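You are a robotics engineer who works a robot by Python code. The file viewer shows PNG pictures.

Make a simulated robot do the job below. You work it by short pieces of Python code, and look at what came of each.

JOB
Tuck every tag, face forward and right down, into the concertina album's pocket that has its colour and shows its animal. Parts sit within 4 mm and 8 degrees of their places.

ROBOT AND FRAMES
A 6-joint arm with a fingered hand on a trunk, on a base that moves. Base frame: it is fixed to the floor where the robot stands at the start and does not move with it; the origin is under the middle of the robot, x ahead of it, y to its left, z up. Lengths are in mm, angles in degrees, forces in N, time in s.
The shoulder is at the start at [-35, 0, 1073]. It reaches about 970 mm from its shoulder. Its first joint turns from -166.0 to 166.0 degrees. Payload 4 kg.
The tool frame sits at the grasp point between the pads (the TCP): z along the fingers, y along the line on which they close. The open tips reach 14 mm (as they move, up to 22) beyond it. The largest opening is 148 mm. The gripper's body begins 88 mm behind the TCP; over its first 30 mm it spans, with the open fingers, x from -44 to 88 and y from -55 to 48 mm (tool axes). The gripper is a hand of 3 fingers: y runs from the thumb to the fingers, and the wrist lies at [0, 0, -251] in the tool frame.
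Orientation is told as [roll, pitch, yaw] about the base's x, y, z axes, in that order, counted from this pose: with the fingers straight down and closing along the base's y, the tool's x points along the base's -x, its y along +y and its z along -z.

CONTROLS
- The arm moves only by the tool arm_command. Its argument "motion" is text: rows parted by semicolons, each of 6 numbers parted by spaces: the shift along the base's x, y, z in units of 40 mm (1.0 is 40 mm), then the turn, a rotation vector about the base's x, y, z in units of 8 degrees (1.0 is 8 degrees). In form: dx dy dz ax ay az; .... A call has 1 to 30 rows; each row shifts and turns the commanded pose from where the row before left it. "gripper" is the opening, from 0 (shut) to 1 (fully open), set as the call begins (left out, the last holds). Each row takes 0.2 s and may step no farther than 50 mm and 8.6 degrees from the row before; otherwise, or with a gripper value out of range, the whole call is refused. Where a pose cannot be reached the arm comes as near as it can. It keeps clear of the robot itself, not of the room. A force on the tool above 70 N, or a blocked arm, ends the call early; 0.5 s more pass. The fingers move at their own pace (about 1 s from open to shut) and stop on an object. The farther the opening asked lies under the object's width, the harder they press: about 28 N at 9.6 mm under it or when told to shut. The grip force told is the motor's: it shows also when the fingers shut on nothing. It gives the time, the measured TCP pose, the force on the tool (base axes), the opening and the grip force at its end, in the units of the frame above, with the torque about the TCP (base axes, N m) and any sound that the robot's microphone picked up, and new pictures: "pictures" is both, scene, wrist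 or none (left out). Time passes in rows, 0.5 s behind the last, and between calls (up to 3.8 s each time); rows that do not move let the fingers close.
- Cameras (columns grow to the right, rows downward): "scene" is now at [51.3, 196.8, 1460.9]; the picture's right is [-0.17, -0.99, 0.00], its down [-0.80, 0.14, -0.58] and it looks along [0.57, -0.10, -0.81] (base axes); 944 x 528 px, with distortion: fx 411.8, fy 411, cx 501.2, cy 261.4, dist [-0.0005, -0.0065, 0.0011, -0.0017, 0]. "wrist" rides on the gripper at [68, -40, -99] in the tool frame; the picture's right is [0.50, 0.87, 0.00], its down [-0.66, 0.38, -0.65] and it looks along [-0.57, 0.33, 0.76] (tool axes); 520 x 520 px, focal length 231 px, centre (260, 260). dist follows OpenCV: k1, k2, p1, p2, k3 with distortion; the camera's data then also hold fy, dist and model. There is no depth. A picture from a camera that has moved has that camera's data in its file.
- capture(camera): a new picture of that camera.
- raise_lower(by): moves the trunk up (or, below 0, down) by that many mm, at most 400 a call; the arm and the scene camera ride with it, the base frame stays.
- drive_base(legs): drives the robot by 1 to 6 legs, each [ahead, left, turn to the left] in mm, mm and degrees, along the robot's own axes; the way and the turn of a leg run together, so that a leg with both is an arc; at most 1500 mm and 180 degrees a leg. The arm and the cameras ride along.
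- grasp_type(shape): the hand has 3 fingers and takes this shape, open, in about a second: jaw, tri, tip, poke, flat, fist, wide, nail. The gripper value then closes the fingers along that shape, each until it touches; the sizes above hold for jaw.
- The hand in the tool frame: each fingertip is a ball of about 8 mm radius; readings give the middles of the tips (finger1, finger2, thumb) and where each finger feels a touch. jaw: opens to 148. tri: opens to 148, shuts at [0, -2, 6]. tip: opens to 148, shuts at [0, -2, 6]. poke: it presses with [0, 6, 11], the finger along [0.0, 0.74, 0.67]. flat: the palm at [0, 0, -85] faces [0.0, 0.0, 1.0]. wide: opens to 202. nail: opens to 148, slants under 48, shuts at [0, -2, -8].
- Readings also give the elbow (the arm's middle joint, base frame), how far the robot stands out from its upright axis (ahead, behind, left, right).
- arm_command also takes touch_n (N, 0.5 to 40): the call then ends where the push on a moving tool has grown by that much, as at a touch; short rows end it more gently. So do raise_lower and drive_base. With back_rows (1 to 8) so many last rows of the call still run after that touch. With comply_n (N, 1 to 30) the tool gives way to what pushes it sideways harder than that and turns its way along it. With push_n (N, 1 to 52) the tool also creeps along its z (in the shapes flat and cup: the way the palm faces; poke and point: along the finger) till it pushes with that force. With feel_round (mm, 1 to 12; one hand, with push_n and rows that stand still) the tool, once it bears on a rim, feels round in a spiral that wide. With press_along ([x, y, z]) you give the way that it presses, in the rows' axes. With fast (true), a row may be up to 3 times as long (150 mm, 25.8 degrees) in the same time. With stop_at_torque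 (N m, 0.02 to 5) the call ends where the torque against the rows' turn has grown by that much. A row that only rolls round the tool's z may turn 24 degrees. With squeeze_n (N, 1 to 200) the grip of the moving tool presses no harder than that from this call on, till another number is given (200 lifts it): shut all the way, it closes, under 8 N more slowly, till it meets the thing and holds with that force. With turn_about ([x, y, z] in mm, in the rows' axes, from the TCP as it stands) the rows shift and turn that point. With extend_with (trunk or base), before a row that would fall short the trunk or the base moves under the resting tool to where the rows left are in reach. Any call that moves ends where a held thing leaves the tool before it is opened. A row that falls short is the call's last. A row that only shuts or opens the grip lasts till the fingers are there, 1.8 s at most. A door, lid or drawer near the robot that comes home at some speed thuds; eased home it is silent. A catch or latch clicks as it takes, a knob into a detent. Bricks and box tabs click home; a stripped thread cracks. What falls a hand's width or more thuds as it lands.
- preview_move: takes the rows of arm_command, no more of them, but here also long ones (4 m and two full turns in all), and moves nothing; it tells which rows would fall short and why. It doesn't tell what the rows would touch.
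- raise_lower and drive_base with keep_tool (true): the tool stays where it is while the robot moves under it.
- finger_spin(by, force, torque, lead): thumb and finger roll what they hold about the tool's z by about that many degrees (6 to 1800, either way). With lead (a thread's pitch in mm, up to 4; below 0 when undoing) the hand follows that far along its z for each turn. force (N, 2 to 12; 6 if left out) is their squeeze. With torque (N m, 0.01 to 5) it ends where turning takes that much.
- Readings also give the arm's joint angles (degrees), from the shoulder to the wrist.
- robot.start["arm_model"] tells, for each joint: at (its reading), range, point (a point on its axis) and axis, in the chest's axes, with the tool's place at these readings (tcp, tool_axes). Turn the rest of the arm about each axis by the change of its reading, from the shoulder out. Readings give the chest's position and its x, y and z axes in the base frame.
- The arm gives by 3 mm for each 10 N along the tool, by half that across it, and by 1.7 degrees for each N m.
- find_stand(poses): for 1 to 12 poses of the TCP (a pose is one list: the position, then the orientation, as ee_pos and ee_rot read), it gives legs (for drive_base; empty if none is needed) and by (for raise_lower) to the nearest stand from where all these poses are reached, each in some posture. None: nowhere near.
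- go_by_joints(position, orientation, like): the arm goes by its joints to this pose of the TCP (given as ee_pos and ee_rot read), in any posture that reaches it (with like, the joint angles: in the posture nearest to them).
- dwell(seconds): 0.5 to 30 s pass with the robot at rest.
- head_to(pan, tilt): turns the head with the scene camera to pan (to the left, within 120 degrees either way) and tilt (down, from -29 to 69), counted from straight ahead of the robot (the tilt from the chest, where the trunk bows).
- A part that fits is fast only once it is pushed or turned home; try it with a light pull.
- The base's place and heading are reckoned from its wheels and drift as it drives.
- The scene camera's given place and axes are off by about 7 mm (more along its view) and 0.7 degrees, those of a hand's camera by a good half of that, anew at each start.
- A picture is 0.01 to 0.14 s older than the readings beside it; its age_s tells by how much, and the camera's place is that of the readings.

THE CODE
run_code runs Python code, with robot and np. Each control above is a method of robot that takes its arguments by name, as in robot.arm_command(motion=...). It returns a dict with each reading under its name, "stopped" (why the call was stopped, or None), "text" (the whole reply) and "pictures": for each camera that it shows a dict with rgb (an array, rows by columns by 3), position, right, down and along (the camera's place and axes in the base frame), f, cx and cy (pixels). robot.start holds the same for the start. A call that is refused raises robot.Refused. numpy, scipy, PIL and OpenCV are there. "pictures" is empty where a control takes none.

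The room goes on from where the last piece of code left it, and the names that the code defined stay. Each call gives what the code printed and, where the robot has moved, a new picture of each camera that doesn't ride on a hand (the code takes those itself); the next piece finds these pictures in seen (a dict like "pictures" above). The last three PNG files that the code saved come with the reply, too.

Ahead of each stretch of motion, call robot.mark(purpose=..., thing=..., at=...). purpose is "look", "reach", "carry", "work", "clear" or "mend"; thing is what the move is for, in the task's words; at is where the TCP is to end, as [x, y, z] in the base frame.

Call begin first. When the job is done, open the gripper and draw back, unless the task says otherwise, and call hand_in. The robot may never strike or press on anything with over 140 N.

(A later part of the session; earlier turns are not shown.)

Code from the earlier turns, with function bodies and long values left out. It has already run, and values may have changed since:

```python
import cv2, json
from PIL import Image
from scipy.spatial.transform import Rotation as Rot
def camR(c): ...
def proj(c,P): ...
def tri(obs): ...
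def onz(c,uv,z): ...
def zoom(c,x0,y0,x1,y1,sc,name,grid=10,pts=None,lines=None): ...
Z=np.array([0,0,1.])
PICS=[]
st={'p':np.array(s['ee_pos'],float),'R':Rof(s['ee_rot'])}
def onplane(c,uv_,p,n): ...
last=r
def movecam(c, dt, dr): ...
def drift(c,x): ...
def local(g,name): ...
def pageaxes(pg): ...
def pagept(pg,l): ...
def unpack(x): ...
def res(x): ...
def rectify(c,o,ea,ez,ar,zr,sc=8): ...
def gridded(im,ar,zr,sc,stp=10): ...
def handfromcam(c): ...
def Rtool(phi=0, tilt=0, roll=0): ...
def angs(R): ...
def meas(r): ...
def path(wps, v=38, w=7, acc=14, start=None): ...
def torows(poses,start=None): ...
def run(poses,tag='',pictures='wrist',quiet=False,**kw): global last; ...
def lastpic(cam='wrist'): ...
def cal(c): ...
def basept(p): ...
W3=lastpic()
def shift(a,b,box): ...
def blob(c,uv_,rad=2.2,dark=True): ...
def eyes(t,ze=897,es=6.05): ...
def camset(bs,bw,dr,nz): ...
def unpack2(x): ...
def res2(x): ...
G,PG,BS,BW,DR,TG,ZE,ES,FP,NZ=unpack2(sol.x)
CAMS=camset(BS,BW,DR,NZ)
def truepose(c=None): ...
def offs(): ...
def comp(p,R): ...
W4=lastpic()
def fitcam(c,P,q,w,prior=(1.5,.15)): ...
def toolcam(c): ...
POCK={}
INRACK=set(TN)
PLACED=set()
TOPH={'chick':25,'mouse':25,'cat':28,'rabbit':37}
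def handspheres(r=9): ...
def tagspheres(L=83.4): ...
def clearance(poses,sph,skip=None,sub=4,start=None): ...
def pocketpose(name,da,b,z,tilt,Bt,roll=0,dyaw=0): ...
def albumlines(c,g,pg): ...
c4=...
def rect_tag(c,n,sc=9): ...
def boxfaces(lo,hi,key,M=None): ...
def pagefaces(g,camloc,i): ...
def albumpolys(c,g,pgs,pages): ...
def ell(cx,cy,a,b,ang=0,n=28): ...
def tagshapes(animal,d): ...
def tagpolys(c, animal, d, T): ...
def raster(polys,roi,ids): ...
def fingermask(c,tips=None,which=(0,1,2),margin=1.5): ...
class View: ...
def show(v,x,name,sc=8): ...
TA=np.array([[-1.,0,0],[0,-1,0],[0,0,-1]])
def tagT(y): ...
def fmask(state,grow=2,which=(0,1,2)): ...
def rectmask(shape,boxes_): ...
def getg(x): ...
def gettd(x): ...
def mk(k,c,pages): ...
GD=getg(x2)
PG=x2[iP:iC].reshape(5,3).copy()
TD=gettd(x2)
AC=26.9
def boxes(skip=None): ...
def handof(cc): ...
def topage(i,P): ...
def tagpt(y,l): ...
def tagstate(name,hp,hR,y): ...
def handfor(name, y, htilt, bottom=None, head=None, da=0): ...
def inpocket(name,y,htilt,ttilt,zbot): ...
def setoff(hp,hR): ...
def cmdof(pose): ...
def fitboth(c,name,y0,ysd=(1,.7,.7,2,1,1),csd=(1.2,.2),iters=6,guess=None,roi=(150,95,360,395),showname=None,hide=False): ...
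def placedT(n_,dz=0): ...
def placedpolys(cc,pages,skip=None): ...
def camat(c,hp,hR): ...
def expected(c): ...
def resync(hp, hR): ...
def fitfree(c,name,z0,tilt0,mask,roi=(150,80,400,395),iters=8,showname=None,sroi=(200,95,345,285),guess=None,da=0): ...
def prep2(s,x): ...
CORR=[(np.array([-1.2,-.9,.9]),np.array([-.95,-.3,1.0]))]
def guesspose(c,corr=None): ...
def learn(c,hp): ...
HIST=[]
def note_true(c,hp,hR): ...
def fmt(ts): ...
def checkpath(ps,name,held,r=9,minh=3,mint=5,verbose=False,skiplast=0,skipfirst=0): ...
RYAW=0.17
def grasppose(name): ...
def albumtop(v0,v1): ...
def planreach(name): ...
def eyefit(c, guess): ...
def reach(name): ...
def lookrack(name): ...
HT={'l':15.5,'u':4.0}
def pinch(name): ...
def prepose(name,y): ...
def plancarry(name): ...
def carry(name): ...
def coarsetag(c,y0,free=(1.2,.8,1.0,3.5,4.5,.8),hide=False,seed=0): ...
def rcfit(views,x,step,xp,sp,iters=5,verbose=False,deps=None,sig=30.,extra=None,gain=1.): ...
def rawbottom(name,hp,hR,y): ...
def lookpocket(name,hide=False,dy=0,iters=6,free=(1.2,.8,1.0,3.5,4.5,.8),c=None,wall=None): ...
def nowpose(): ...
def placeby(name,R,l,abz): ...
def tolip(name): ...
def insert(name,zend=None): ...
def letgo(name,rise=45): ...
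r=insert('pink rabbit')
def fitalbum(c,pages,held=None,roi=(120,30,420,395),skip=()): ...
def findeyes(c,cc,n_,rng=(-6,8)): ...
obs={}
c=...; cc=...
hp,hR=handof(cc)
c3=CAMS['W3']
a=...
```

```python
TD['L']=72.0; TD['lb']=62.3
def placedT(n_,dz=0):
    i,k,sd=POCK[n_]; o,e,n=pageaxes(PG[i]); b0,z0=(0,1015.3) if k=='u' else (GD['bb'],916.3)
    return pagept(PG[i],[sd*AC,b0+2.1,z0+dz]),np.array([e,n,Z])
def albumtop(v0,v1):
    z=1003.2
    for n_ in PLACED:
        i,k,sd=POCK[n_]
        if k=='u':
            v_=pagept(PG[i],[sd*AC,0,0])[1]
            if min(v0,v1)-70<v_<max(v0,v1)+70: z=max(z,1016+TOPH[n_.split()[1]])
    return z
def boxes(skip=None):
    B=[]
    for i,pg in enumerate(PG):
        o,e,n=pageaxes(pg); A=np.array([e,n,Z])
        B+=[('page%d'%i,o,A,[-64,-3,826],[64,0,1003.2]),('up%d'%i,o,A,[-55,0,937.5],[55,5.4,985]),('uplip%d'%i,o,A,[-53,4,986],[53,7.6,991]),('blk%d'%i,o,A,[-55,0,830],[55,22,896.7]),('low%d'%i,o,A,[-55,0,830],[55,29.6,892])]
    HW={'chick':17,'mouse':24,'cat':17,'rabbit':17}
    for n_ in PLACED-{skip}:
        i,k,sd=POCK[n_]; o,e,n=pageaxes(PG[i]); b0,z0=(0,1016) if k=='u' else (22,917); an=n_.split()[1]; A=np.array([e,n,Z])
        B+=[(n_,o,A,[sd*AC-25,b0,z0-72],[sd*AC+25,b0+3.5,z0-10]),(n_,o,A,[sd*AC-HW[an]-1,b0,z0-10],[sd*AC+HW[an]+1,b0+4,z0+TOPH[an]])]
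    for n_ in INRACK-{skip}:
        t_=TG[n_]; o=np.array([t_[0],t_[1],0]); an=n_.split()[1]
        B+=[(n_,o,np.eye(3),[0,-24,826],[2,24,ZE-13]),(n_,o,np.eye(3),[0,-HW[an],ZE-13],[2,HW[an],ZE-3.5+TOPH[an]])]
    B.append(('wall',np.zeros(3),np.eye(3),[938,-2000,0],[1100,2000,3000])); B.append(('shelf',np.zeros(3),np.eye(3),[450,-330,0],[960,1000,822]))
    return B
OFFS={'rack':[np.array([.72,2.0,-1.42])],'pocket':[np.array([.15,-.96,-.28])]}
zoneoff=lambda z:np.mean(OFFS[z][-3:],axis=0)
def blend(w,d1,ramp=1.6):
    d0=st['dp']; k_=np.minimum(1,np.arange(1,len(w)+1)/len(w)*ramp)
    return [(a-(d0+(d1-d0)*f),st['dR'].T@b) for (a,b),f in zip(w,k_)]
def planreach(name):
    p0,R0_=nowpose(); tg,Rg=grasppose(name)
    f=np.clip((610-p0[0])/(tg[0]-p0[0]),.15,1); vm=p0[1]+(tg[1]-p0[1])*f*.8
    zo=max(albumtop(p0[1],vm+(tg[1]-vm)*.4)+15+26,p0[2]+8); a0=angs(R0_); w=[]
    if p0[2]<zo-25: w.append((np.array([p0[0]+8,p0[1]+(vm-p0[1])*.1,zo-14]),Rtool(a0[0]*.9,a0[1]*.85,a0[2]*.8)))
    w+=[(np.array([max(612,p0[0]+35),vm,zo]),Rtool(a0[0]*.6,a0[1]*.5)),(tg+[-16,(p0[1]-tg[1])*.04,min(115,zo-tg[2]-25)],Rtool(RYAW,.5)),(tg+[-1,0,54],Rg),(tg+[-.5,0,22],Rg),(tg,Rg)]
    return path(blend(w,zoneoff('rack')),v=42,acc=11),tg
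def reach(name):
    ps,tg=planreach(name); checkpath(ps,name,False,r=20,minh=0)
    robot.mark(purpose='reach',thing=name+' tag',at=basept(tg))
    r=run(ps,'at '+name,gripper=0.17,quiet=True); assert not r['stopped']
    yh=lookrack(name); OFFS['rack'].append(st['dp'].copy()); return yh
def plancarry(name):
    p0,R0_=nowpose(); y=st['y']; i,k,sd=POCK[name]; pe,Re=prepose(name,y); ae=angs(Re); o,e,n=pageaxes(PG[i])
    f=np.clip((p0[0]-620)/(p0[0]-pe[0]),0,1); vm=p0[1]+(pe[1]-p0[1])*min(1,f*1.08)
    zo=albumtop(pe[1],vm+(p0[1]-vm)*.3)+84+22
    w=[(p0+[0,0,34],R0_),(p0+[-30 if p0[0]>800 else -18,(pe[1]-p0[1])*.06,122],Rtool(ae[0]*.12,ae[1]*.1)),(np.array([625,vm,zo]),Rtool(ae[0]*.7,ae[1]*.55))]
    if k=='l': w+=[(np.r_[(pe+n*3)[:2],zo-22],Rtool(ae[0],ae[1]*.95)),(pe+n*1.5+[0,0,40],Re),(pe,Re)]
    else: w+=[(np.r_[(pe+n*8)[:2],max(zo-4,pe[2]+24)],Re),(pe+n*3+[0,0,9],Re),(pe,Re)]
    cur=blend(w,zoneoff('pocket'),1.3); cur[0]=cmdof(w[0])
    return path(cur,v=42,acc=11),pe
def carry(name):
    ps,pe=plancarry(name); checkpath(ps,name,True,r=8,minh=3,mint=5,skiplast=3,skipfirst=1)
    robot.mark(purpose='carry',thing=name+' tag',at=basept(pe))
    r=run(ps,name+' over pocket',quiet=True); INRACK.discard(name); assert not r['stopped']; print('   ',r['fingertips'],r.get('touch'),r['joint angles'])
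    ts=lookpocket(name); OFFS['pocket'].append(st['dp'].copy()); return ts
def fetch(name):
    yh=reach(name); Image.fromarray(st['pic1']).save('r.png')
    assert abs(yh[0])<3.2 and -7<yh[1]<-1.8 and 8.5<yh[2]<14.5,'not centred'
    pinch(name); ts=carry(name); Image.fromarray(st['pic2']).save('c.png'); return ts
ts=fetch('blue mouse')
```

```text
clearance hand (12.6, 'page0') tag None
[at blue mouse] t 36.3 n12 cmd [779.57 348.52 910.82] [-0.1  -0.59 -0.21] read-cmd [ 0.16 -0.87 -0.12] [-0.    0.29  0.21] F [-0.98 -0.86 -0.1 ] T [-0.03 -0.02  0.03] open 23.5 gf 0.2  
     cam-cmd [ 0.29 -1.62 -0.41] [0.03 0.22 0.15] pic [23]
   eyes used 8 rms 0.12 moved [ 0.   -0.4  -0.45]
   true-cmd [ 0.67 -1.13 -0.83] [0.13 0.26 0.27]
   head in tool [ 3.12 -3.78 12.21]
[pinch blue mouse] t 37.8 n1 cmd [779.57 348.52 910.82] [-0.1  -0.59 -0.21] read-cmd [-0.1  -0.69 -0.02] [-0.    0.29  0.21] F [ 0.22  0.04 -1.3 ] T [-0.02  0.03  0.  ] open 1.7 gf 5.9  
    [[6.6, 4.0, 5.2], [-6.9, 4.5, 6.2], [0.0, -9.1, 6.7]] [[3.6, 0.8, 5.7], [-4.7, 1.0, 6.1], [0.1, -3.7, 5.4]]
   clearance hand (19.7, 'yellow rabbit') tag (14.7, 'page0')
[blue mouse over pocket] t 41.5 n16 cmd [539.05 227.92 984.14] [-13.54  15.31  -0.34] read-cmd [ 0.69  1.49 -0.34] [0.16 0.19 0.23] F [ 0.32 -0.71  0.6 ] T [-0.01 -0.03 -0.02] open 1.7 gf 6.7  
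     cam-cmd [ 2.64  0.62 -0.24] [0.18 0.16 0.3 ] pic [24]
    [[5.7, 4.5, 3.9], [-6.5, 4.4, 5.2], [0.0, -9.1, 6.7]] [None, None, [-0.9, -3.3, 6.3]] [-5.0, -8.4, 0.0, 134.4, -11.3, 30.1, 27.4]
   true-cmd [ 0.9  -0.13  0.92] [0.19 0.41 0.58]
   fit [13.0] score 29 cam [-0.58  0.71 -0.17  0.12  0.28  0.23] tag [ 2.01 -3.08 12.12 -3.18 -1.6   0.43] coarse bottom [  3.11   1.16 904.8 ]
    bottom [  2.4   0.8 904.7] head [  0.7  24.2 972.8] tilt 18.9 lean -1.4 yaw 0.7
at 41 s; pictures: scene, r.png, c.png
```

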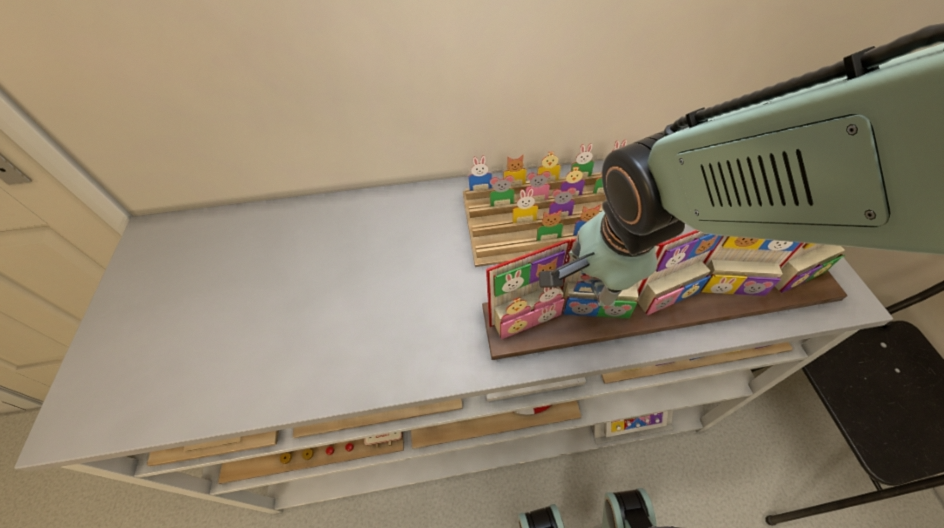

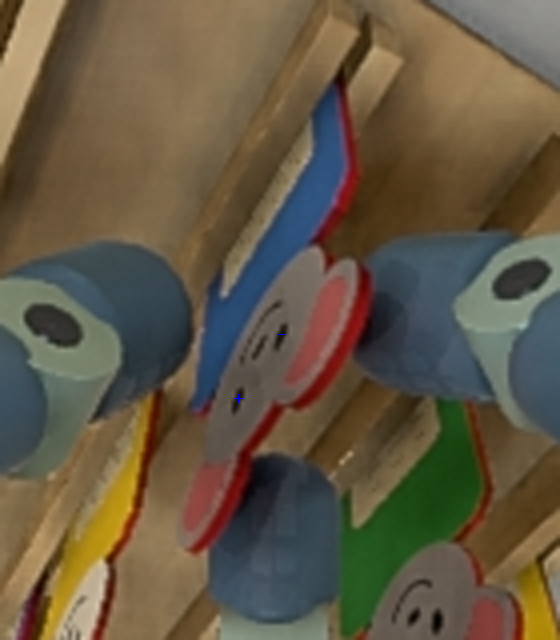

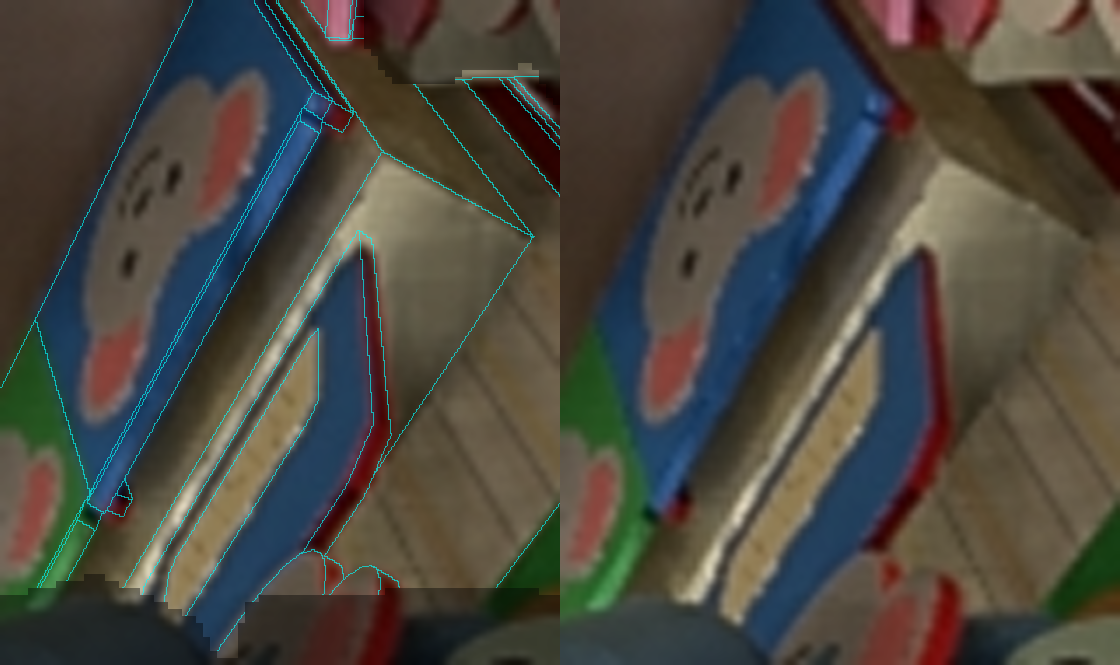

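```python
c=lastpic(); T=toolcam(c); o,A=tagT(st['y'])
rg=((-30,30),(-85,5))
im=gridded(rectify(dict(T,rgb=c['rgb']),o,A[0],A[2],*rg,10),*rg,10,5)
Image.fromarray(np.hstack([im,zoom(c,235,145,295,220,12,None,grid=5)])).save('a.png')
```

```text
at 41 s; pictures: a.png
```

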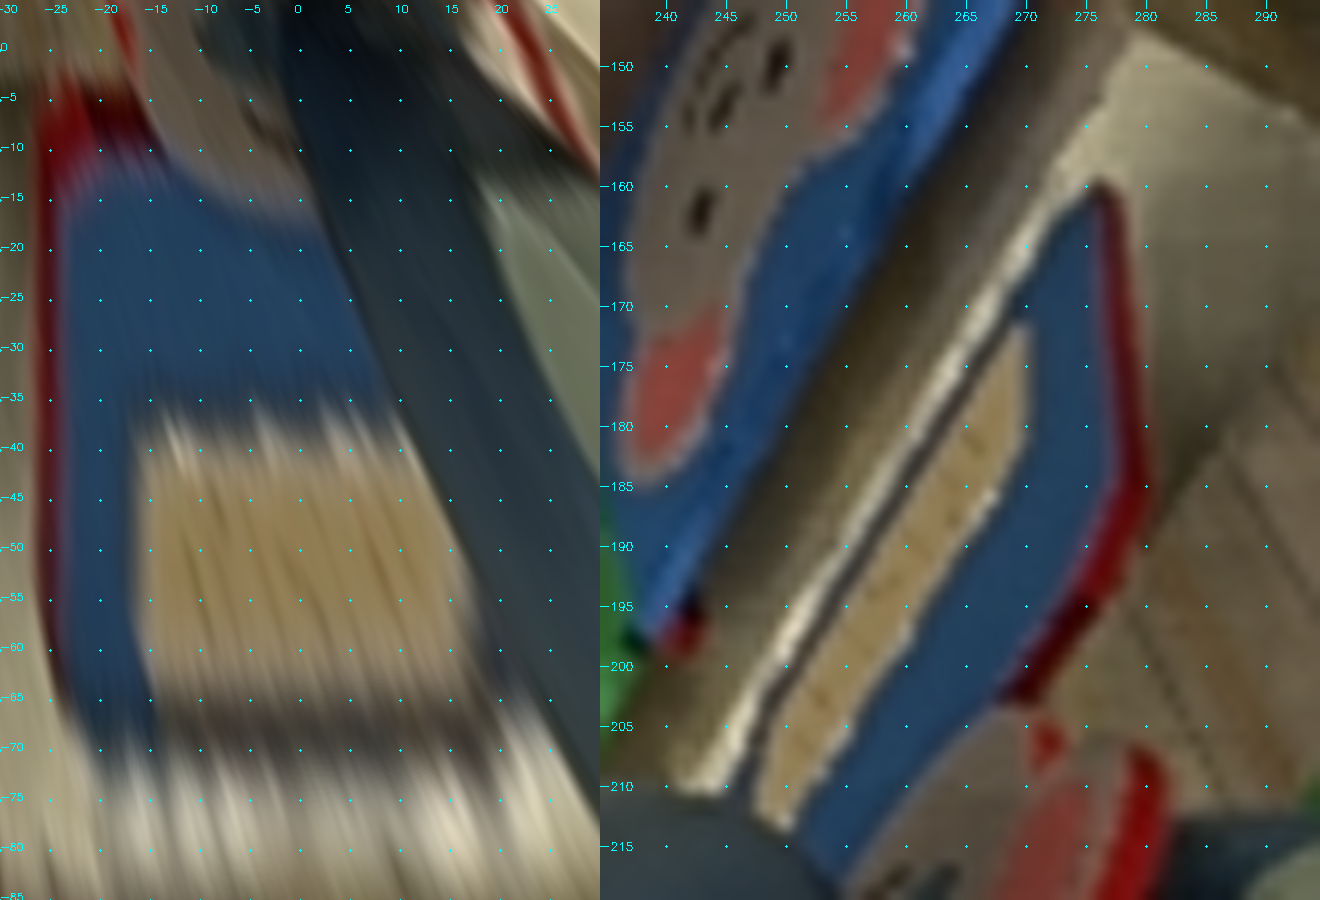

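```python
_ts=tagshapes
def tagshapes(animal,d):
    S=_ts(animal,d); W=d['W']; L=d['L']; ch=5 if L>60 else .1
    S[0]=(np.array([(-W,-L+ch),(-W+ch*.8,-L),(W-ch*.8,-L),(W,-L+ch),(W,-14),(W-4,-10),(-W+4,-10),(-W,-14)]),'body'); return S
import inspect
def coarsetag(c,y0,free=(1.2,.8,1.0,3.5,4.5,.8),hide=False,seed=0):
    T=toolcam(c); I=cv2.GaussianBlur(c['rgb'].astype(np.float32),(0,0),.5); L=TD['L']
    ch=I/(I.sum(2,keepdims=True)+10)
    red=np.exp(-((ch-[.72,.12,.12])**2).sum(2)/.18**2).astype(np.float32)
    qb=proj(T,[tagpt(y0,[a,0,h]) for a in (-12,-8,-4,0) for h in (-30,-26,-22)]).round().astype(int); cb=np.median(ch[qb[:,1],qb[:,0]],axis=0); vb=np.median(I[qb[:,1],qb[:,0]].sum(1))
    body=(np.exp(-((ch-cb)**2).sum(2)/.07**2)*np.exp(-(np.log((I.sum(2)+5)/vb)/.6)**2)).astype(np.float32)
    lab=np.exp(-((ch-[.41,.345,.215])**2).sum(2)/.06**2).astype(np.float32); red*=(1-body)
    t2=-TD['t']/2; hs=np.linspace(-L+(22 if hide else 7),-15,24); lb,lt=TD['lb'],TD['lt']
    S=[(red,1.5,[(-24,t2,h) for h in hs]+[(-22,t2,-12)]*2+[(a,t2,-10) for a in (-19,-17,-15)]+[(-17*np.cos(t),t2,16*np.sin(t)) for t in np.linspace(-.5,.1,4)]),
       (red,-.7,[(-24,-3.0,h) for h in hs[::2]]+[(-22,0,h) for h in hs[::2]]),
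       (lab-body,.8,[(a,0,-lt-4) for a in np.linspace(-14,8,10)]+[(-14.3,0,h) for h in np.linspace(-lb+4,-lt-3,8)]+([] if hide else [(a,0,-lb+4.5) for a in np.linspace(-14,12,10)])),
       (body-lab,.8,[(a,0,-lt+4) for a in np.linspace(-14,8,10)]+[(-18,0,h) for h in np.linspace(-lb+4,-lt-3,8)]+([] if hide else [(a,0,-lb-4.5) for a in np.linspace(-14,12,10)]))]
    if not hide: S+=[(red,-1.,[(-24,t2,-L-h) for h in (0,1,2,3)]),(red,1.,[(-24,t2,-L+h) for h in (7,8,9)])]
    Rc=camR(T); rs=np.random.RandomState(seed); mu=np.array(y0,float); sg=np.array(free,float); fr=np.array(free,float)
    for it in range(7):
        Y=mu+sg*rs.normal(size=(6000 if it==0 else 2000,6)); Rm=Rot.from_rotvec(Y[:,3:],degrees=True).as_matrix(); sc=-.5*(((Y-y0)/fr)**2).sum(1)*.8
        for M,w,pts in S:
            X=(np.einsum('nij,pj->npi',Rm,np.array(pts,float)@TA)+Y[:,None,:3]-T['position'])@Rc.T; u=(X[...,0]/X[...,2]*T['f']+260).astype(np.float32); v=(X[...,1]/X[...,2]*T['f']+260).astype(np.float32)
            sc+=w*cv2.remap(M,u,v,cv2.INTER_LINEAR).sum(1)
        top=Y[np.argsort(-sc)[:40]]; mu=top[:10].mean(0) if it else top[0]; sg=top.std(0)*1.1+.03
    return mu,sc.max()
RESULT={}
def checkplaced(name):
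    c=lastpic(); i,k,sd=POCK[name]; cc,er=fitalbum(c,[j for j in (i-1,i,i+1) if 0<=j<5],None,roi=(130,30,400,395)); hp,hR=handof(cc); learn(c,hp); note_true(c,hp,hR); setoff(hp,hR)
    q,v=findeyes(c,cc,name,(-6,14)); o,e,n=pageaxes(PG[i]); b0=GD['bb'] if k=='l' else 0
    E=[topage(i,onplane(cc,b,o+n*(b0+2.0),n))-[sd*AC,b0,0] for b in q if b is not None]; RESULT[name]=E; print('   placed',name,er,round(float(v),2),E)
    st['pic3']=zoom(c,190,95,330,250,4,None,grid=0,pts=[b for b in q if b is not None])
    return len(E)==2 and abs(np.mean(E,0)[2]-(920 if k=='l' else 1019))<3.5
def tuck(name):
    ts=tolip(name); pic=st['pic2']; Image.fromarray(pic).save('t.png')
    assert not last['stopped'] and abs(ts['bottom'][0])<2.6 and -1<ts['bottom'][1]<3 and st['err']<20,'lip'
    r=insert(name,877.5 if POCK[name][1]=='l' else None); assert not r['stopped'],'insert stopped'
    letgo(name); ok=checkplaced(name)
    Image.fromarray(np.hstack([pic[:620],st['pic3']])).save('t.png'); assert ok,'depth'
ts=lookpocket('blue mouse'); CORR.pop()
tuck('blue mouse')
```

```text
true-cmd [ 0.92 -0.14  0.94] [0.2  0.39 0.59]
   fit [12.7] score 33 cam [-0.55  0.69 -0.12  0.14  0.27  0.21] tag [ 2.07 -3.11 11.99 -3.2  -1.65  0.43] coarse bottom [  2.96  -0.08 905.12]
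    bottom [  2.3   0.9 904.9] head [  0.6  24.2 973. ] tilt 18.9 lean -1.4 yaw 0.7
   aim bottom [  0.    0.2 889.3] head [ -1.7  23.5 957.4] tilt 18.9 lean -1.4 yaw 0.7
[blue mouse in lip] t 42.8 n5 cmd [540.31 230.03 968.58] [-13.54  15.31  -0.34] read-cmd [0.55 1.45 0.82] [0.16 0.19 0.23] F [ 0.77 -0.22 -0.7 ] T [ 0.02 -0.02 -0.01] open 1.7 gf 6.2  
     cam-cmd [0.87 1.43 0.74] [0.16 0.12 0.24] pic [25]
   true-cmd [0.31 0.44 0.95] [0.15 0.31 0.64]
   fit [11.9] score 30 cam [-0.41  0.03  0.57  0.25  0.27  0.25] tag [ 2.19 -3.22 11.9  -3.16 -1.83  0.15] coarse bottom [ -0.2    0.79 889.4 ]
    bottom [ -0.4   1.2 889.3] head [ -2.3  24.4 957.5] tilt 18.8 lean -1.6 yaw 0.5
   clearance [(18.1, 'uplip1'), (11.9, 'uplip1'), (7.7, 'uplip1'), (6.0, 'uplip1')] [(2.4, 'uplip0')] end tilt [-13.39  17.     0.3 ]
[blue mouse in pocket] t 44.3 n5 cmd [555.17 226.03 960.15] [-13.52  16.69  -0.34] read-cmd [-0.57  0.79 -1.45] [0.28 0.41 0.14] F [0.01 0.41 0.5 ] T [ 0.02  0.05 -0.04] open 1.6 gf 6.1  
     cam-cmd [-0.79  2.35  0.64] [0.24 0.35 0.15] pic [26]
[up from blue mouse] t 46.3 n6 cmd [ 554.2   226.26 1005.15] [-13.52  16.69  -0.34] read-cmd [-0.19  0.31 -1.85] [0.28 0.51 0.13] F [-0.62  0.39  0.  ] T [ 0.01 -0.01  0.03] open 15.8 gf 0.0  
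     cam-cmd [-0.36  0.65 -0.93] [0.22 0.41 0.19] pic [27]
   true-cmd [-0.18 -0.23 -0.73] [0.15 0.71 0.31]
   placed blue mouse [15.1] 0.55 [array([ -6.48,   2.  , 917.66]), array([  5.77,   2.  , 917.4 ])]
at 46 s; pictures: scene, t.png
```

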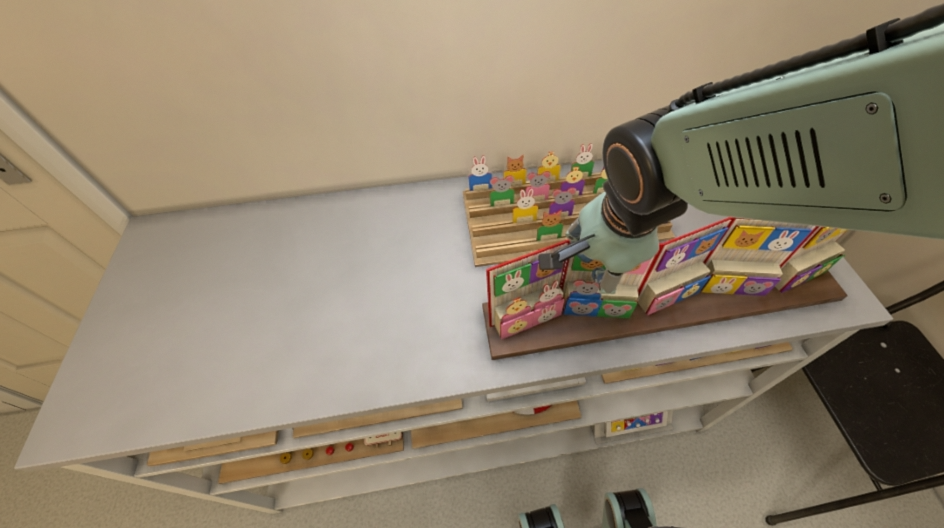

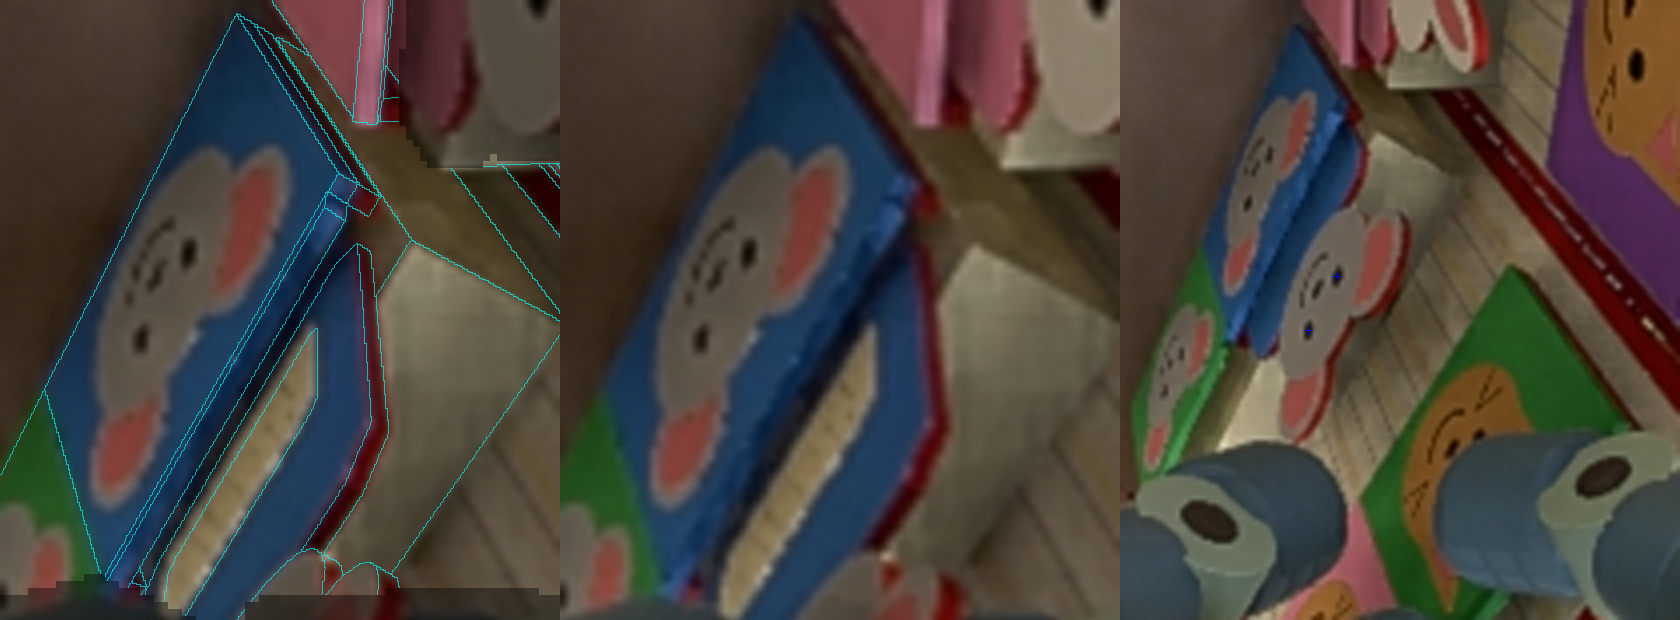

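```python
def inslot(name,c,y,pitch):
    # is the held tag in its slot? fit with the pocket's front hiding it
    g=camat(c,*guesspose(c)); i,k,sd=POCK[name]; T=toolcam(c); an=name.split()[1]; pages=[j for j in (i-1,i,i+1) if 0<=j<5]
    sv=(dict(st),list(CORR),list(HIST)); st['y']=np.r_[y[:3],pitch,y[4:]]
    ts=lookpocket(name,hide=True,free=(.8,.7,.8,2.5,1.5,.7),c=c,iters=4); pic=st['pic2']; keepst=dict(st); st.update(sv[0]); CORR[:]=sv[1]; HIST[:]=sv[2]
    return ts,pic,keepst
y_=st['y'].copy(); ts,pic,_=inslot('blue mouse',PICS[26],y_,17-6.3); Image.fromarray(pic).save('a.png')
SHO=np.array([160,218.])
azim=lambda p:np.degrees(np.arctan2(p[1]-SHO[1],p[0]-SHO[0]))
OFFS={'rack':[np.array([.72,.6,-1.42]),np.array([.67,.6,-.83])],'pocket':[np.array([.15,-.5,-.28]),np.array([.9,-.55,.92])]}
def lash(p0,p1): return np.array([0,-np.clip((azim(p1)-azim(p0))/2,-1,1)*(1.7 if p1[0]>680 else .5),0])
def planreach(name):
    p0,R0_=nowpose(); tg,Rg=grasppose(name)
    f=np.clip((610-p0[0])/(tg[0]-p0[0]),.15,1); vm=p0[1]+(tg[1]-p0[1])*f*.8
    zo=max(albumtop(p0[1],vm+(tg[1]-vm)*.4)+15+26,p0[2]+8); a0=angs(R0_); w=[]
    if p0[2]<zo-25: w.append((np.array([p0[0]+8,p0[1]+(vm-p0[1])*.1,zo-14]),Rtool(a0[0]*.9,a0[1]*.85,a0[2]*.8)))
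    w+=[(np.array([max(612,p0[0]+35),vm,zo]),Rtool(a0[0]*.6,a0[1]*.5)),(tg+[-16,(p0[1]-tg[1])*.04,min(115,zo-tg[2]-25)],Rtool(RYAW,.5)),(tg+[-1,0,54],Rg),(tg+[-.5,0,22],Rg),(tg,Rg)]
    st['lash']=lash(p0,tg); return path(blend(w,zoneoff('rack')+st['lash']),v=42,acc=11),tg
def reach(name):
    ps,tg=planreach(name); checkpath(ps,name,False,r=20,minh=0)
    robot.mark(purpose='reach',thing=name+' tag',at=basept(tg))
    r=run(ps,'at '+name,gripper=0.17,quiet=True); assert not r['stopped']
    yh=lookrack(name); OFFS['rack'].append(st['dp']-st['lash']); st['y'][1]=-3.2; st['y'][3:]=[-2.7,-1,.4]; return yh
def prepose(name,y):
    i,k,sd=POCK[name]; R=Rtool(PG[i][2],HT[k]); b,z=(GD['bb']+5,903) if k=='l' else (6.5,1000)
    return pagept(PG[i],[sd*AC,b,z])-R@tagpt(y,[0,-.8,-TD['L']]),R
HT={'l':15.5,'u':2.5}
ts=fetch('green mouse')
```

```text
true-cmd [  0.68   0.51 -44.41] [0.18 0.48 0.32]
   fit [13.6] score 26 cam [0.74 0.21 0.01 0.06 0.1  0.17] tag [ 1.94 -3.7  11.96 10.28 -0.86  0.38] coarse bottom [ -0.4    1.18 876.87]
    bottom [ -0.6   1.  876.8] head [ -1.7   9.7 948.3] tilt 6.9 lean -0.8 yaw 0.4
   clearance hand (9.8, 'uplip1') tag None
[at green mouse] t 49.3 n14 cmd [831.7  315.72 910.53] [-0.07 -0.76 -0.12] read-cmd [ 1.3   0.73 -0.73] [-0.13  0.36  0.02] F [-0.32 -0.01  0.2 ] T [0.   0.01 0.01] open 25.5 gf 0.0  
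     cam-cmd [ 2.45  0.73 -0.92] [-0.19  0.47  0.03] pic [28]
   eyes used 6 rms 0.17 moved [ 0.08  0.4  -0.55]
   true-cmd [ 2.29  1.38 -1.35] [-0.14  0.49  0.01]
   head in tool [-2.48 -5.43 11.41]
[pinch green mouse] t 51.0 n1 cmd [831.7  315.72 910.53] [-0.07 -0.76 -0.12] read-cmd [ 1.3   0.73 -0.23] [-0.13  0.36  0.02] F [0.96 0.45 0.  ] T [-0.04  0.01  0.02] open 2.7 gf 5.8  
    [[5.7, 4.0, 5.1], [-6.4, 3.8, 5.8], [0.6, -10.5, 6.4]] [[3.1, 1.0, 5.0], [-2.9, 0.7, 6.1], [0.3, -3.6, 5.4]]
   clearance hand (18.9, 'blue rabbit') tag (12.0, 'blue mouse')
[green mouse over pocket] t 54.9 n17 cmd [525.41 183.04 983.05] [-13.33  15.03  -0.13] read-cmd [ 0.58 -1.6   0.45] [-0.17 -0.03  0.13] F [-0.51  0.04 -0.9 ] T [ 0.03 -0.01  0.01] open 2.2 gf 6.0  
     cam-cmd [ 0.31 -1.79  1.11] [-0.29  0.19  0.23] pic [29]
    [[5.7, 4.0, 5.1], [-6.1, 3.7, 5.1], [0.6, -10.5, 6.4]] [None, None, [-0.2, -4.1, 5.8]] [4.8, -10.3, 0.0, 136.6, -3.0, 29.1, 11.4]
   true-cmd [ 0.13 -2.57  1.04] [-0.13  0.39  0.38]
   fit [14.9] score 35 cam [-0.5  -0.28  0.23  0.07  0.29  0.06] tag [-2.9  -4.07 11.32 -0.06  0.14 -0.17] coarse bottom [  0.41   9.41 902.29]
    bottom [  0.7   9.1 902.9] head [  1.2  28.3 972.3] tilt 15.5 lean 0.4 yaw -0.3
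at 55 s; pictures: scene, a.png, r.png, c.png
```

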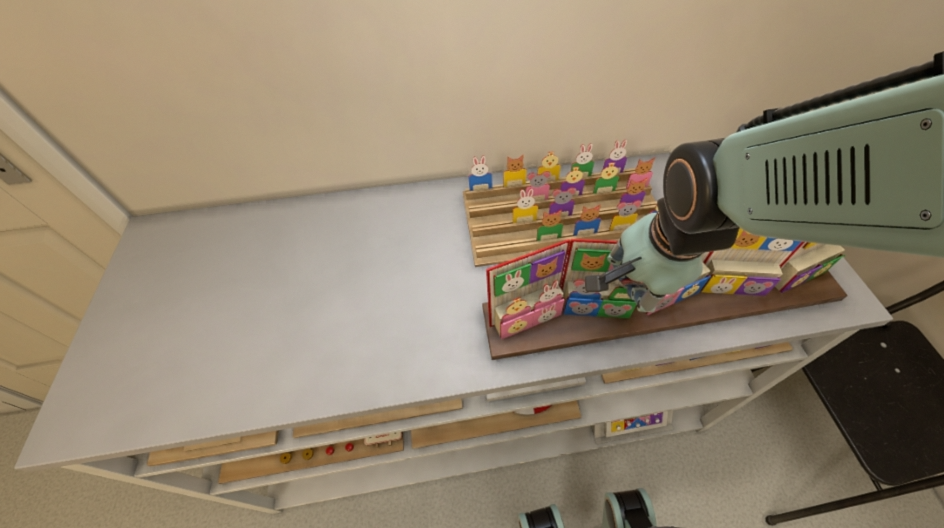

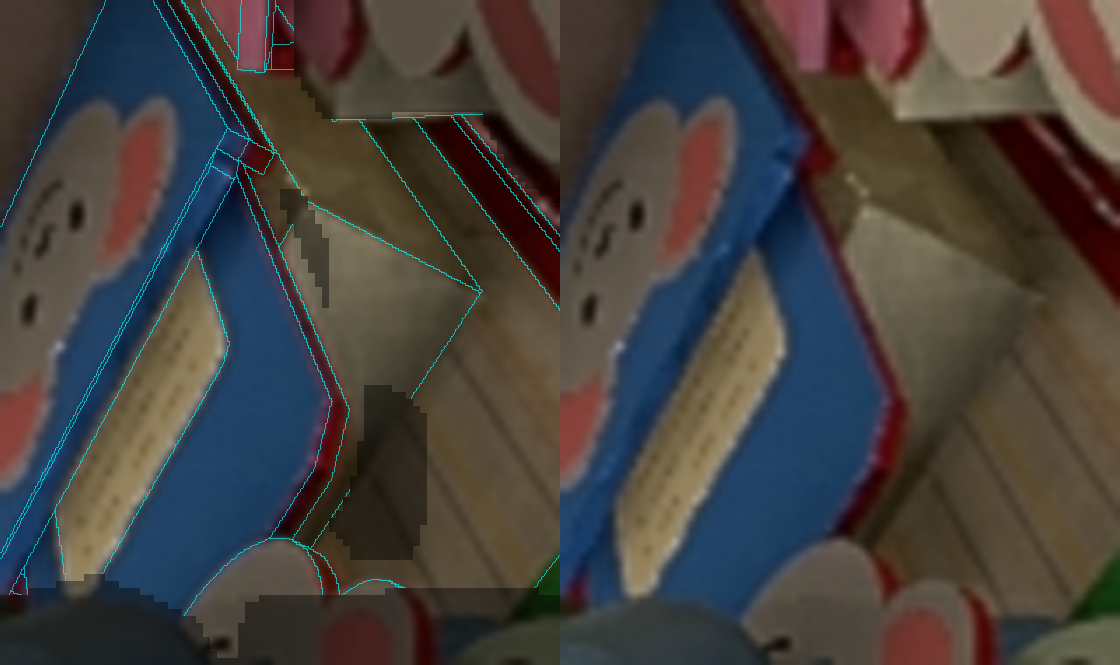

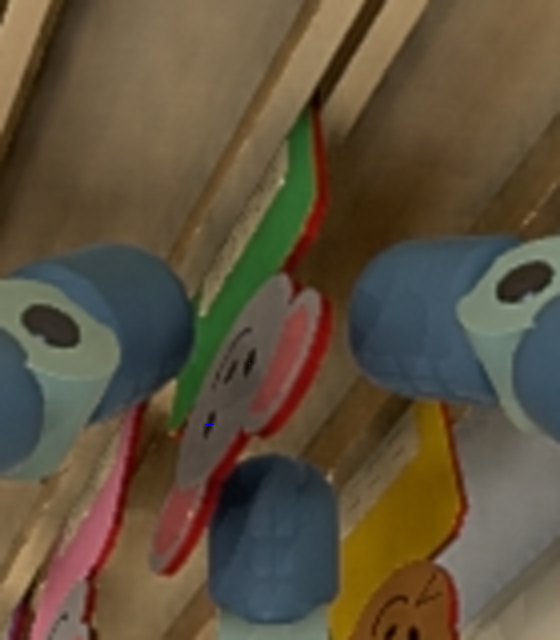

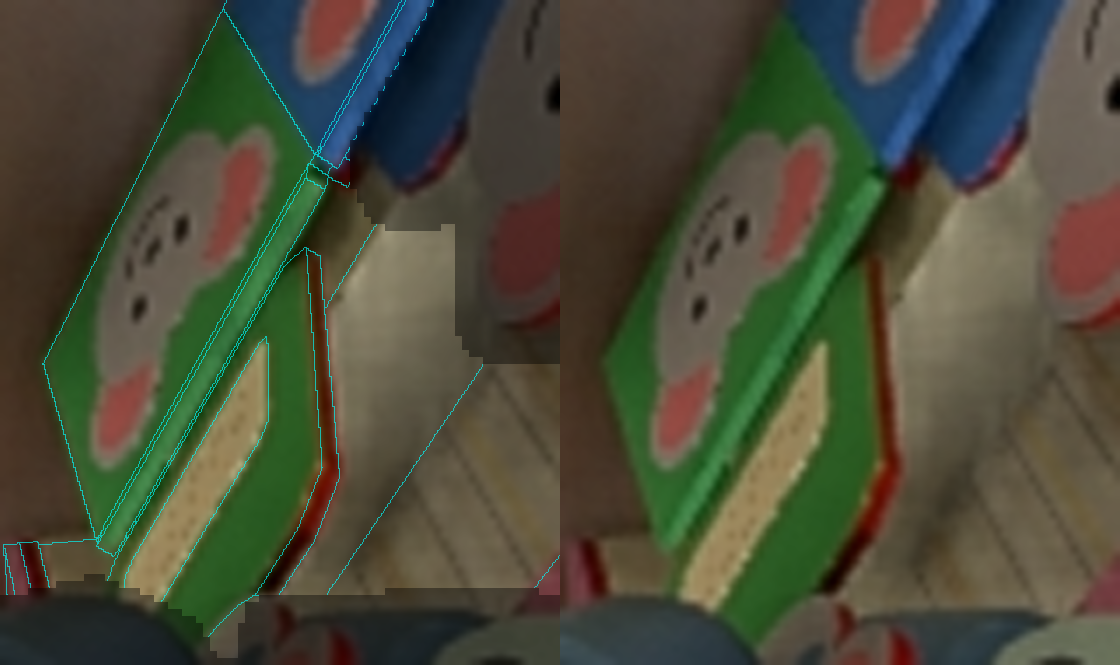

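```python
def lash(p0,p1): return np.zeros(3)
OFFS={'rack':[np.array([.72,2.36,-1.42]),np.array([.67,-1.13,-.83]),np.array([2.29,1.38,-1.35])],'pocket':[np.array([.15,-.96,-.28]),np.array([.9,-.13,.92]),np.array([.13,-2.57,1.04])]}
def planinsert(name,zend):
    i,k,sd=POCK[name]; ts=st['ts']; hp,hR=nowpose(); o,e,n=pageaxes(PG[i]); L=TD['L']; R=hR; l=[0,-.8,-L]; z0=ts['bottom'][2]; b0=ts['bottom'][1]
    lim=1.5 if k=='l' else .7
    if abs(ts['lean'])>lim: R=Rot.from_rotvec(n*ts['lean']*np.sign(np.cross(n,e)[2])*.85,degrees=True).as_matrix()@R
    if abs(ts['yaw'])>1.0: R=Rot.from_rotvec(Z*ts['yaw']*.8,degrees=True).as_matrix()@R
    t2=tagstate(name,hp,R,st['y']); lean=np.radians(t2['lean']); zm=885.6 if k=='l' else 984.6; h0=angs(R)[1]
    def P(zb,tt,R_):
        t_=np.radians(tt); return placeby(name,R_,[0,-.8,0],(np.tan(lean)*(zb+L-(zm-2)) if zb>zm-20 else np.tan(lean)*L*.3,.8+L*np.sin(t_),zb+L*np.cos(t_)))
    Rt=lambda t_:Rot.from_rotvec(e*(t_-h0),degrees=True).as_matrix()@R
    if k=='l':
        for ht in np.arange(max(16.,h0),25,.5):
            q=P(zend,6.3,Rt(ht))
            if clearance([q],handspheres(14.5),name,start=q,sub=1)[0][0]>=2.5: break
        w=[placeby(name,R,l,(0,3.2,max(898.8,z0-3))),placeby(name,R,l,(0,2.4,894.5)),placeby(name,R,l,(0,.6,890)),P(886.5,min(13.5,t2['tilt']-1.8),R),P(883.3,10.5,R),P(880,7.8,Rt((h0+ht)/2)),P(zend,6.3,Rt(ht))]
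    else:
        w=[placeby(name,R,l,(0,2.0,min(z0-1.5,997))),placeby(name,R,l,(0,-.3,993.5)),placeby(name,R,l,(0,-.6,988)),P(981,min(2.2,t2['tilt']-1.2),R),P(970,.9,R),P(zend,.6,R)]
    cl=clearance(w,handspheres(8),name,start=(hp,hR)); co=clearance(w[-1:],handspheres(14.5),name,start=w[-1]); print('   clearance',min(cl),co,'end',angs(w[-1][1])); assert min(cl)[0]>1.5 and co[0][0]>1
    return w
def tuck(name):
    i,k,sd=POCK[name]; w=planinsert(name,877.8); ps=path([cmdof(q) for q in w],v=5,w=2,acc=4)
    tx=robot.preview_move(motion=torows(ps))['text']; assert tx.startswith('every row is in reach'),tx
    robot.mark(purpose='carry',thing=name+' tag',at=basept(w[-1][0]))
    r=run(ps,name+' in pocket',touch_n=3.0,quiet=True)
    st['y'][3]=angs(truepose()[1])[1]-6.8; ts=lookpocket(name,hide=True,free=(.8,.7,.8,2.5,1.5,.7),iters=4); pic=st['pic2'][:620,:560]; Image.fromarray(st['pic2']).save('t.png')
    assert abs(ts['bottom'][0])<2.4 and -.8<ts['bottom'][1]<2.6 and ts['bottom'][2]<880.5 and ts['tilt']<8.3 and st['err']<20,'slot'
    letgo(name); ok=checkplaced(name)
    Image.fromarray(np.hstack([pic,st['pic3']])).save('t.png'); assert ok,'depth'
tuck('green mouse')
```

```text
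clearance (5.9, 'uplip1') [(2.8, 'uplip1')] end [-13.46  18.     0.26]
[green mouse in pocket] t 56.8 n8 cmd [544.17 179.28 960.12] [-13.31  17.61  -0.13] read-cmd [ 1.21  0.14 -2.02] [-0.03  0.49 -0.08] F [-1.44  0.41  0.3 ] T [0.03 0.05 0.01] open 2.2 gf 6.2  
     cam-cmd [ 1.88 -0.68 -1.78] [-0.03  0.54 -0.08] pic [30]
   true-cmd [ 1.5  -1.74 -1.41] [-0.2   0.53  0.1 ]
   fit [12.2] score 26 cam [ 0.35  0.5   0.62  0.12 -0.06  0.16] tag [-2.78 -4.44 11.19 12.3  -0.23  0.08] coarse bottom [ -0.57   0.48 874.97]
    bottom [ -0.4   0.5 875.2] head [ -0.7   7.9 946.8] tilt 5.8 lean -0.3 yaw 0.1
[up from green mouse] t 58.9 n6 cmd [ 543.2   179.51 1005.12] [-13.31  17.61  -0.13] read-cmd [ 1.44 -0.5  -2.02] [-0.13  0.59 -0.08] F [-0.67  0.19  0.2 ] T [-0.03 -0.01  0.02] open 15.8 gf 0.1  
     cam-cmd [ 2.53 -0.57 -1.13] [-0.1   0.65 -0.01] pic [31]
   true-cmd [ 2.   -1.57 -0.19] [-0.05  0.8   0.19]
   placed green mouse [16.4] 0.58 [array([ -5.29,   2.  , 918.55]), array([  6.84,   2.  , 918.5 ])]
at 59 s; pictures: scene, t.png
```

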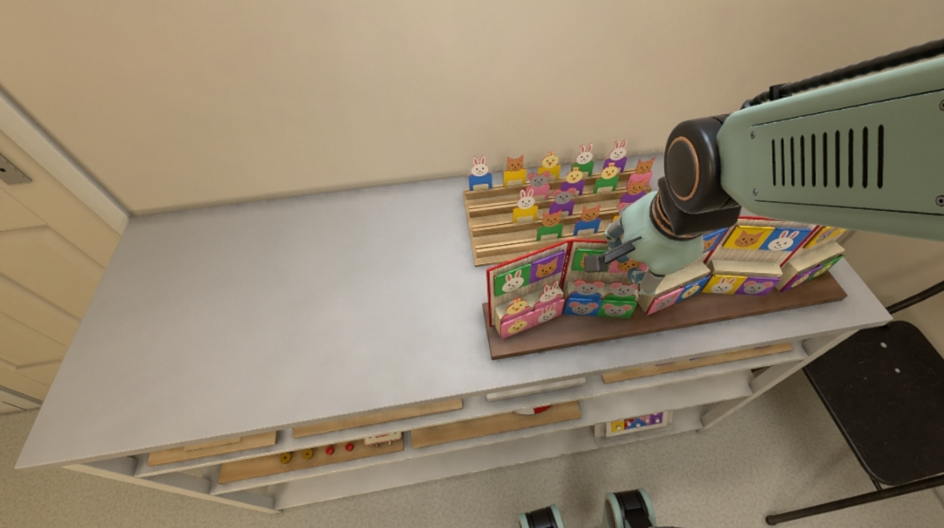

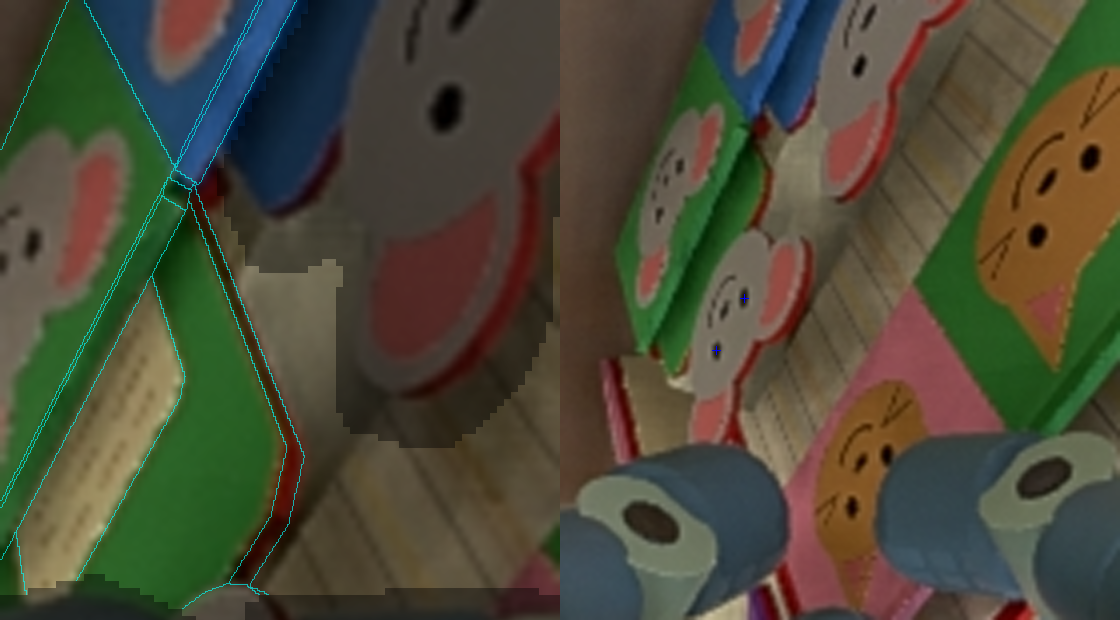

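```python
import types
def planinsert(name,zend):
    i,k,sd=POCK[name]; ts=st['ts']; hp,hR=nowpose(); o,e,n=pageaxes(PG[i]); L=TD['L']; R=hR; l=[0,-.8,-L]; z0=ts['bottom'][2]; b0=ts['bottom'][1]
    lim=1.5 if k=='l' else .7
    if abs(ts['lean'])>lim: R=Rot.from_rotvec(n*ts['lean']*np.sign(np.cross(n,e)[2])*.85,degrees=True).as_matrix()@R
    if abs(ts['yaw'])>1.0: R=Rot.from_rotvec(Z*ts['yaw']*.8,degrees=True).as_matrix()@R
    t2=tagstate(name,hp,R,st['y']); lean=np.radians(t2['lean']); zm=885.6 if k=='l' else 984.6; h0=angs(R)[1]
    def P(zb,tt,R_):
        t_=np.radians(tt); return placeby(name,R_,[0,-.8,0],(np.tan(lean)*(zb+L-(zm-2)) if zb>zm-20 else np.tan(lean)*L*.3,.8+L*np.sin(t_),zb+L*np.cos(t_)))
    Rt=lambda t_:Rot.from_rotvec(e*(t_-h0),degrees=True).as_matrix()@R
    if k=='l':
        for ht in np.arange(max(16.,h0),25,.5):
            q=P(zend,6.5,Rt(ht))
            if clearance([q],handspheres(14.5),name,start=q,sub=1)[0][0]>=2.8: break
        w=[placeby(name,R,l,(0,3.8,max(899.3,z0-3))),placeby(name,R,l,(0,2.9,894.8)),placeby(name,R,l,(0,.9,890.3)),P(886.8,min(13.5,t2['tilt']-1.6),R),P(883.5,10.5,R),P(880.3,7.9,Rt((h0+ht)/2)),P(zend,6.5,Rt(ht))]
    else:
        w=[placeby(name,R,l,(0,2.0,min(z0-1.5,997))),placeby(name,R,l,(0,-.3,993.5)),placeby(name,R,l,(0,-.6,988)),P(981,min(2.2,t2['tilt']-1.2),R),P(970,.9,R),P(zend,.6,R)]
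    cl=clearance(w,handspheres(8),name,start=(hp,hR)); co=clearance(w[-1:],handspheres(14.5),name,start=w[-1]); print('   clearance',min(cl),co,'end',angs(w[-1][1])); assert min(cl)[0]>1.5 and co[0][0]>1
    return w
def fetch(name):
    yh=reach(name); Image.fromarray(st['pic1']).save('c.png')
    assert abs(yh[0])<3.5 and -7<yh[1]<-1.6 and 8.3<yh[2]<14.5,'not centred'
    st['y'][1]=-3.6; st['y'][3:]=[-1.8,-.5,.3]
    pinch(name); ts=carry(name); Image.fromarray(np.hstack([st['pic1'][:640,60:500],st['pic2'][:640]])).save('c.png'); return ts
ts=fetch('yellow rabbit')
```

```text
clearance hand (8.4, 'uplip1') tag None
[at yellow rabbit] t 61.9 n13 cmd [779.36 277.6  910.6 ] [ 0.17 -0.82  0.01] read-cmd [ 0.99  0.37 -0.6 ] [-0.06  0.42  0.09] F [-0.04  0.22  0.6 ] T [-0.   -0.01  0.04] open 25.1 gf 0.1  
     cam-cmd [ 1.35  1.19 -0.23] [-0.06  0.4  -0.06] pic [32]
   eyes used 10 rms 0.17 moved [ 1.24  0.37 -0.33]
   true-cmd [ 2.78  1.07 -0.48] [-0.15  0.54 -0.23]
   head in tool [-0.15 -5.39 12.35]
[pinch yellow rabbit] t 63.2 n1 cmd [779.36 277.6  910.6 ] [ 0.17 -0.82  0.01] read-cmd [ 1.03  0.15 -0.4 ] [-0.06  0.42  0.09] F [-0.41 -0.71  0.4 ] T [-0.02 -0.02 -0.02] open 3.2 gf 6.0  
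    [[6.4, 3.7, 4.6], [-7.0, 4.0, 5.1], [-0.8, -9.4, 5.5]] [[3.6, 0.6, 4.3], [-3.3, 0.5, 4.9], [-0.4, -4.3, 6.1]]
   clearance hand (21.6, 'purple mouse') tag (13.4, 'page2')
[yellow rabbit over pocket] t 67.3 n18 cmd [541.1  -17.38 984.19] [-13.32  14.92   0.1 ] read-cmd [ 0.93  0.42 -0.19] [0.26 0.38 0.1 ] F [-0.14  0.25 -0.2 ] T [0.02 0.05 0.02] open 2.8 gf 5.7  
     cam-cmd [ 0.97  1.46 -0.02] [0.16 0.38 0.08] pic [33]
    [[6.4, 3.7, 4.6], [-5.7, 3.9, 5.2], [-0.8, -9.4, 5.5]] [None, None, [0.9, -4.4, 6.0]] [37.8, 2.9, 0.0, 122.5, 21.7, 34.7, -40.1]
   true-cmd [1.82 0.52 0.47] [-0.09  0.6   0.1 ]
   fit [12.8] score 45 cam [ 1.24 -0.78  0.06 -0.15 -0.04  0.29] tag [-0.47 -3.55 13.19 -1.51 -0.02  0.99] coarse bottom [ -3.91   4.7  902.97]
    bottom [ -2.6   4.1 902.4] head [ -2.4  25.2 971.2] tilt 17.0 lean 0.2 yaw 0.9
at 67 s; pictures: scene, c.png
```

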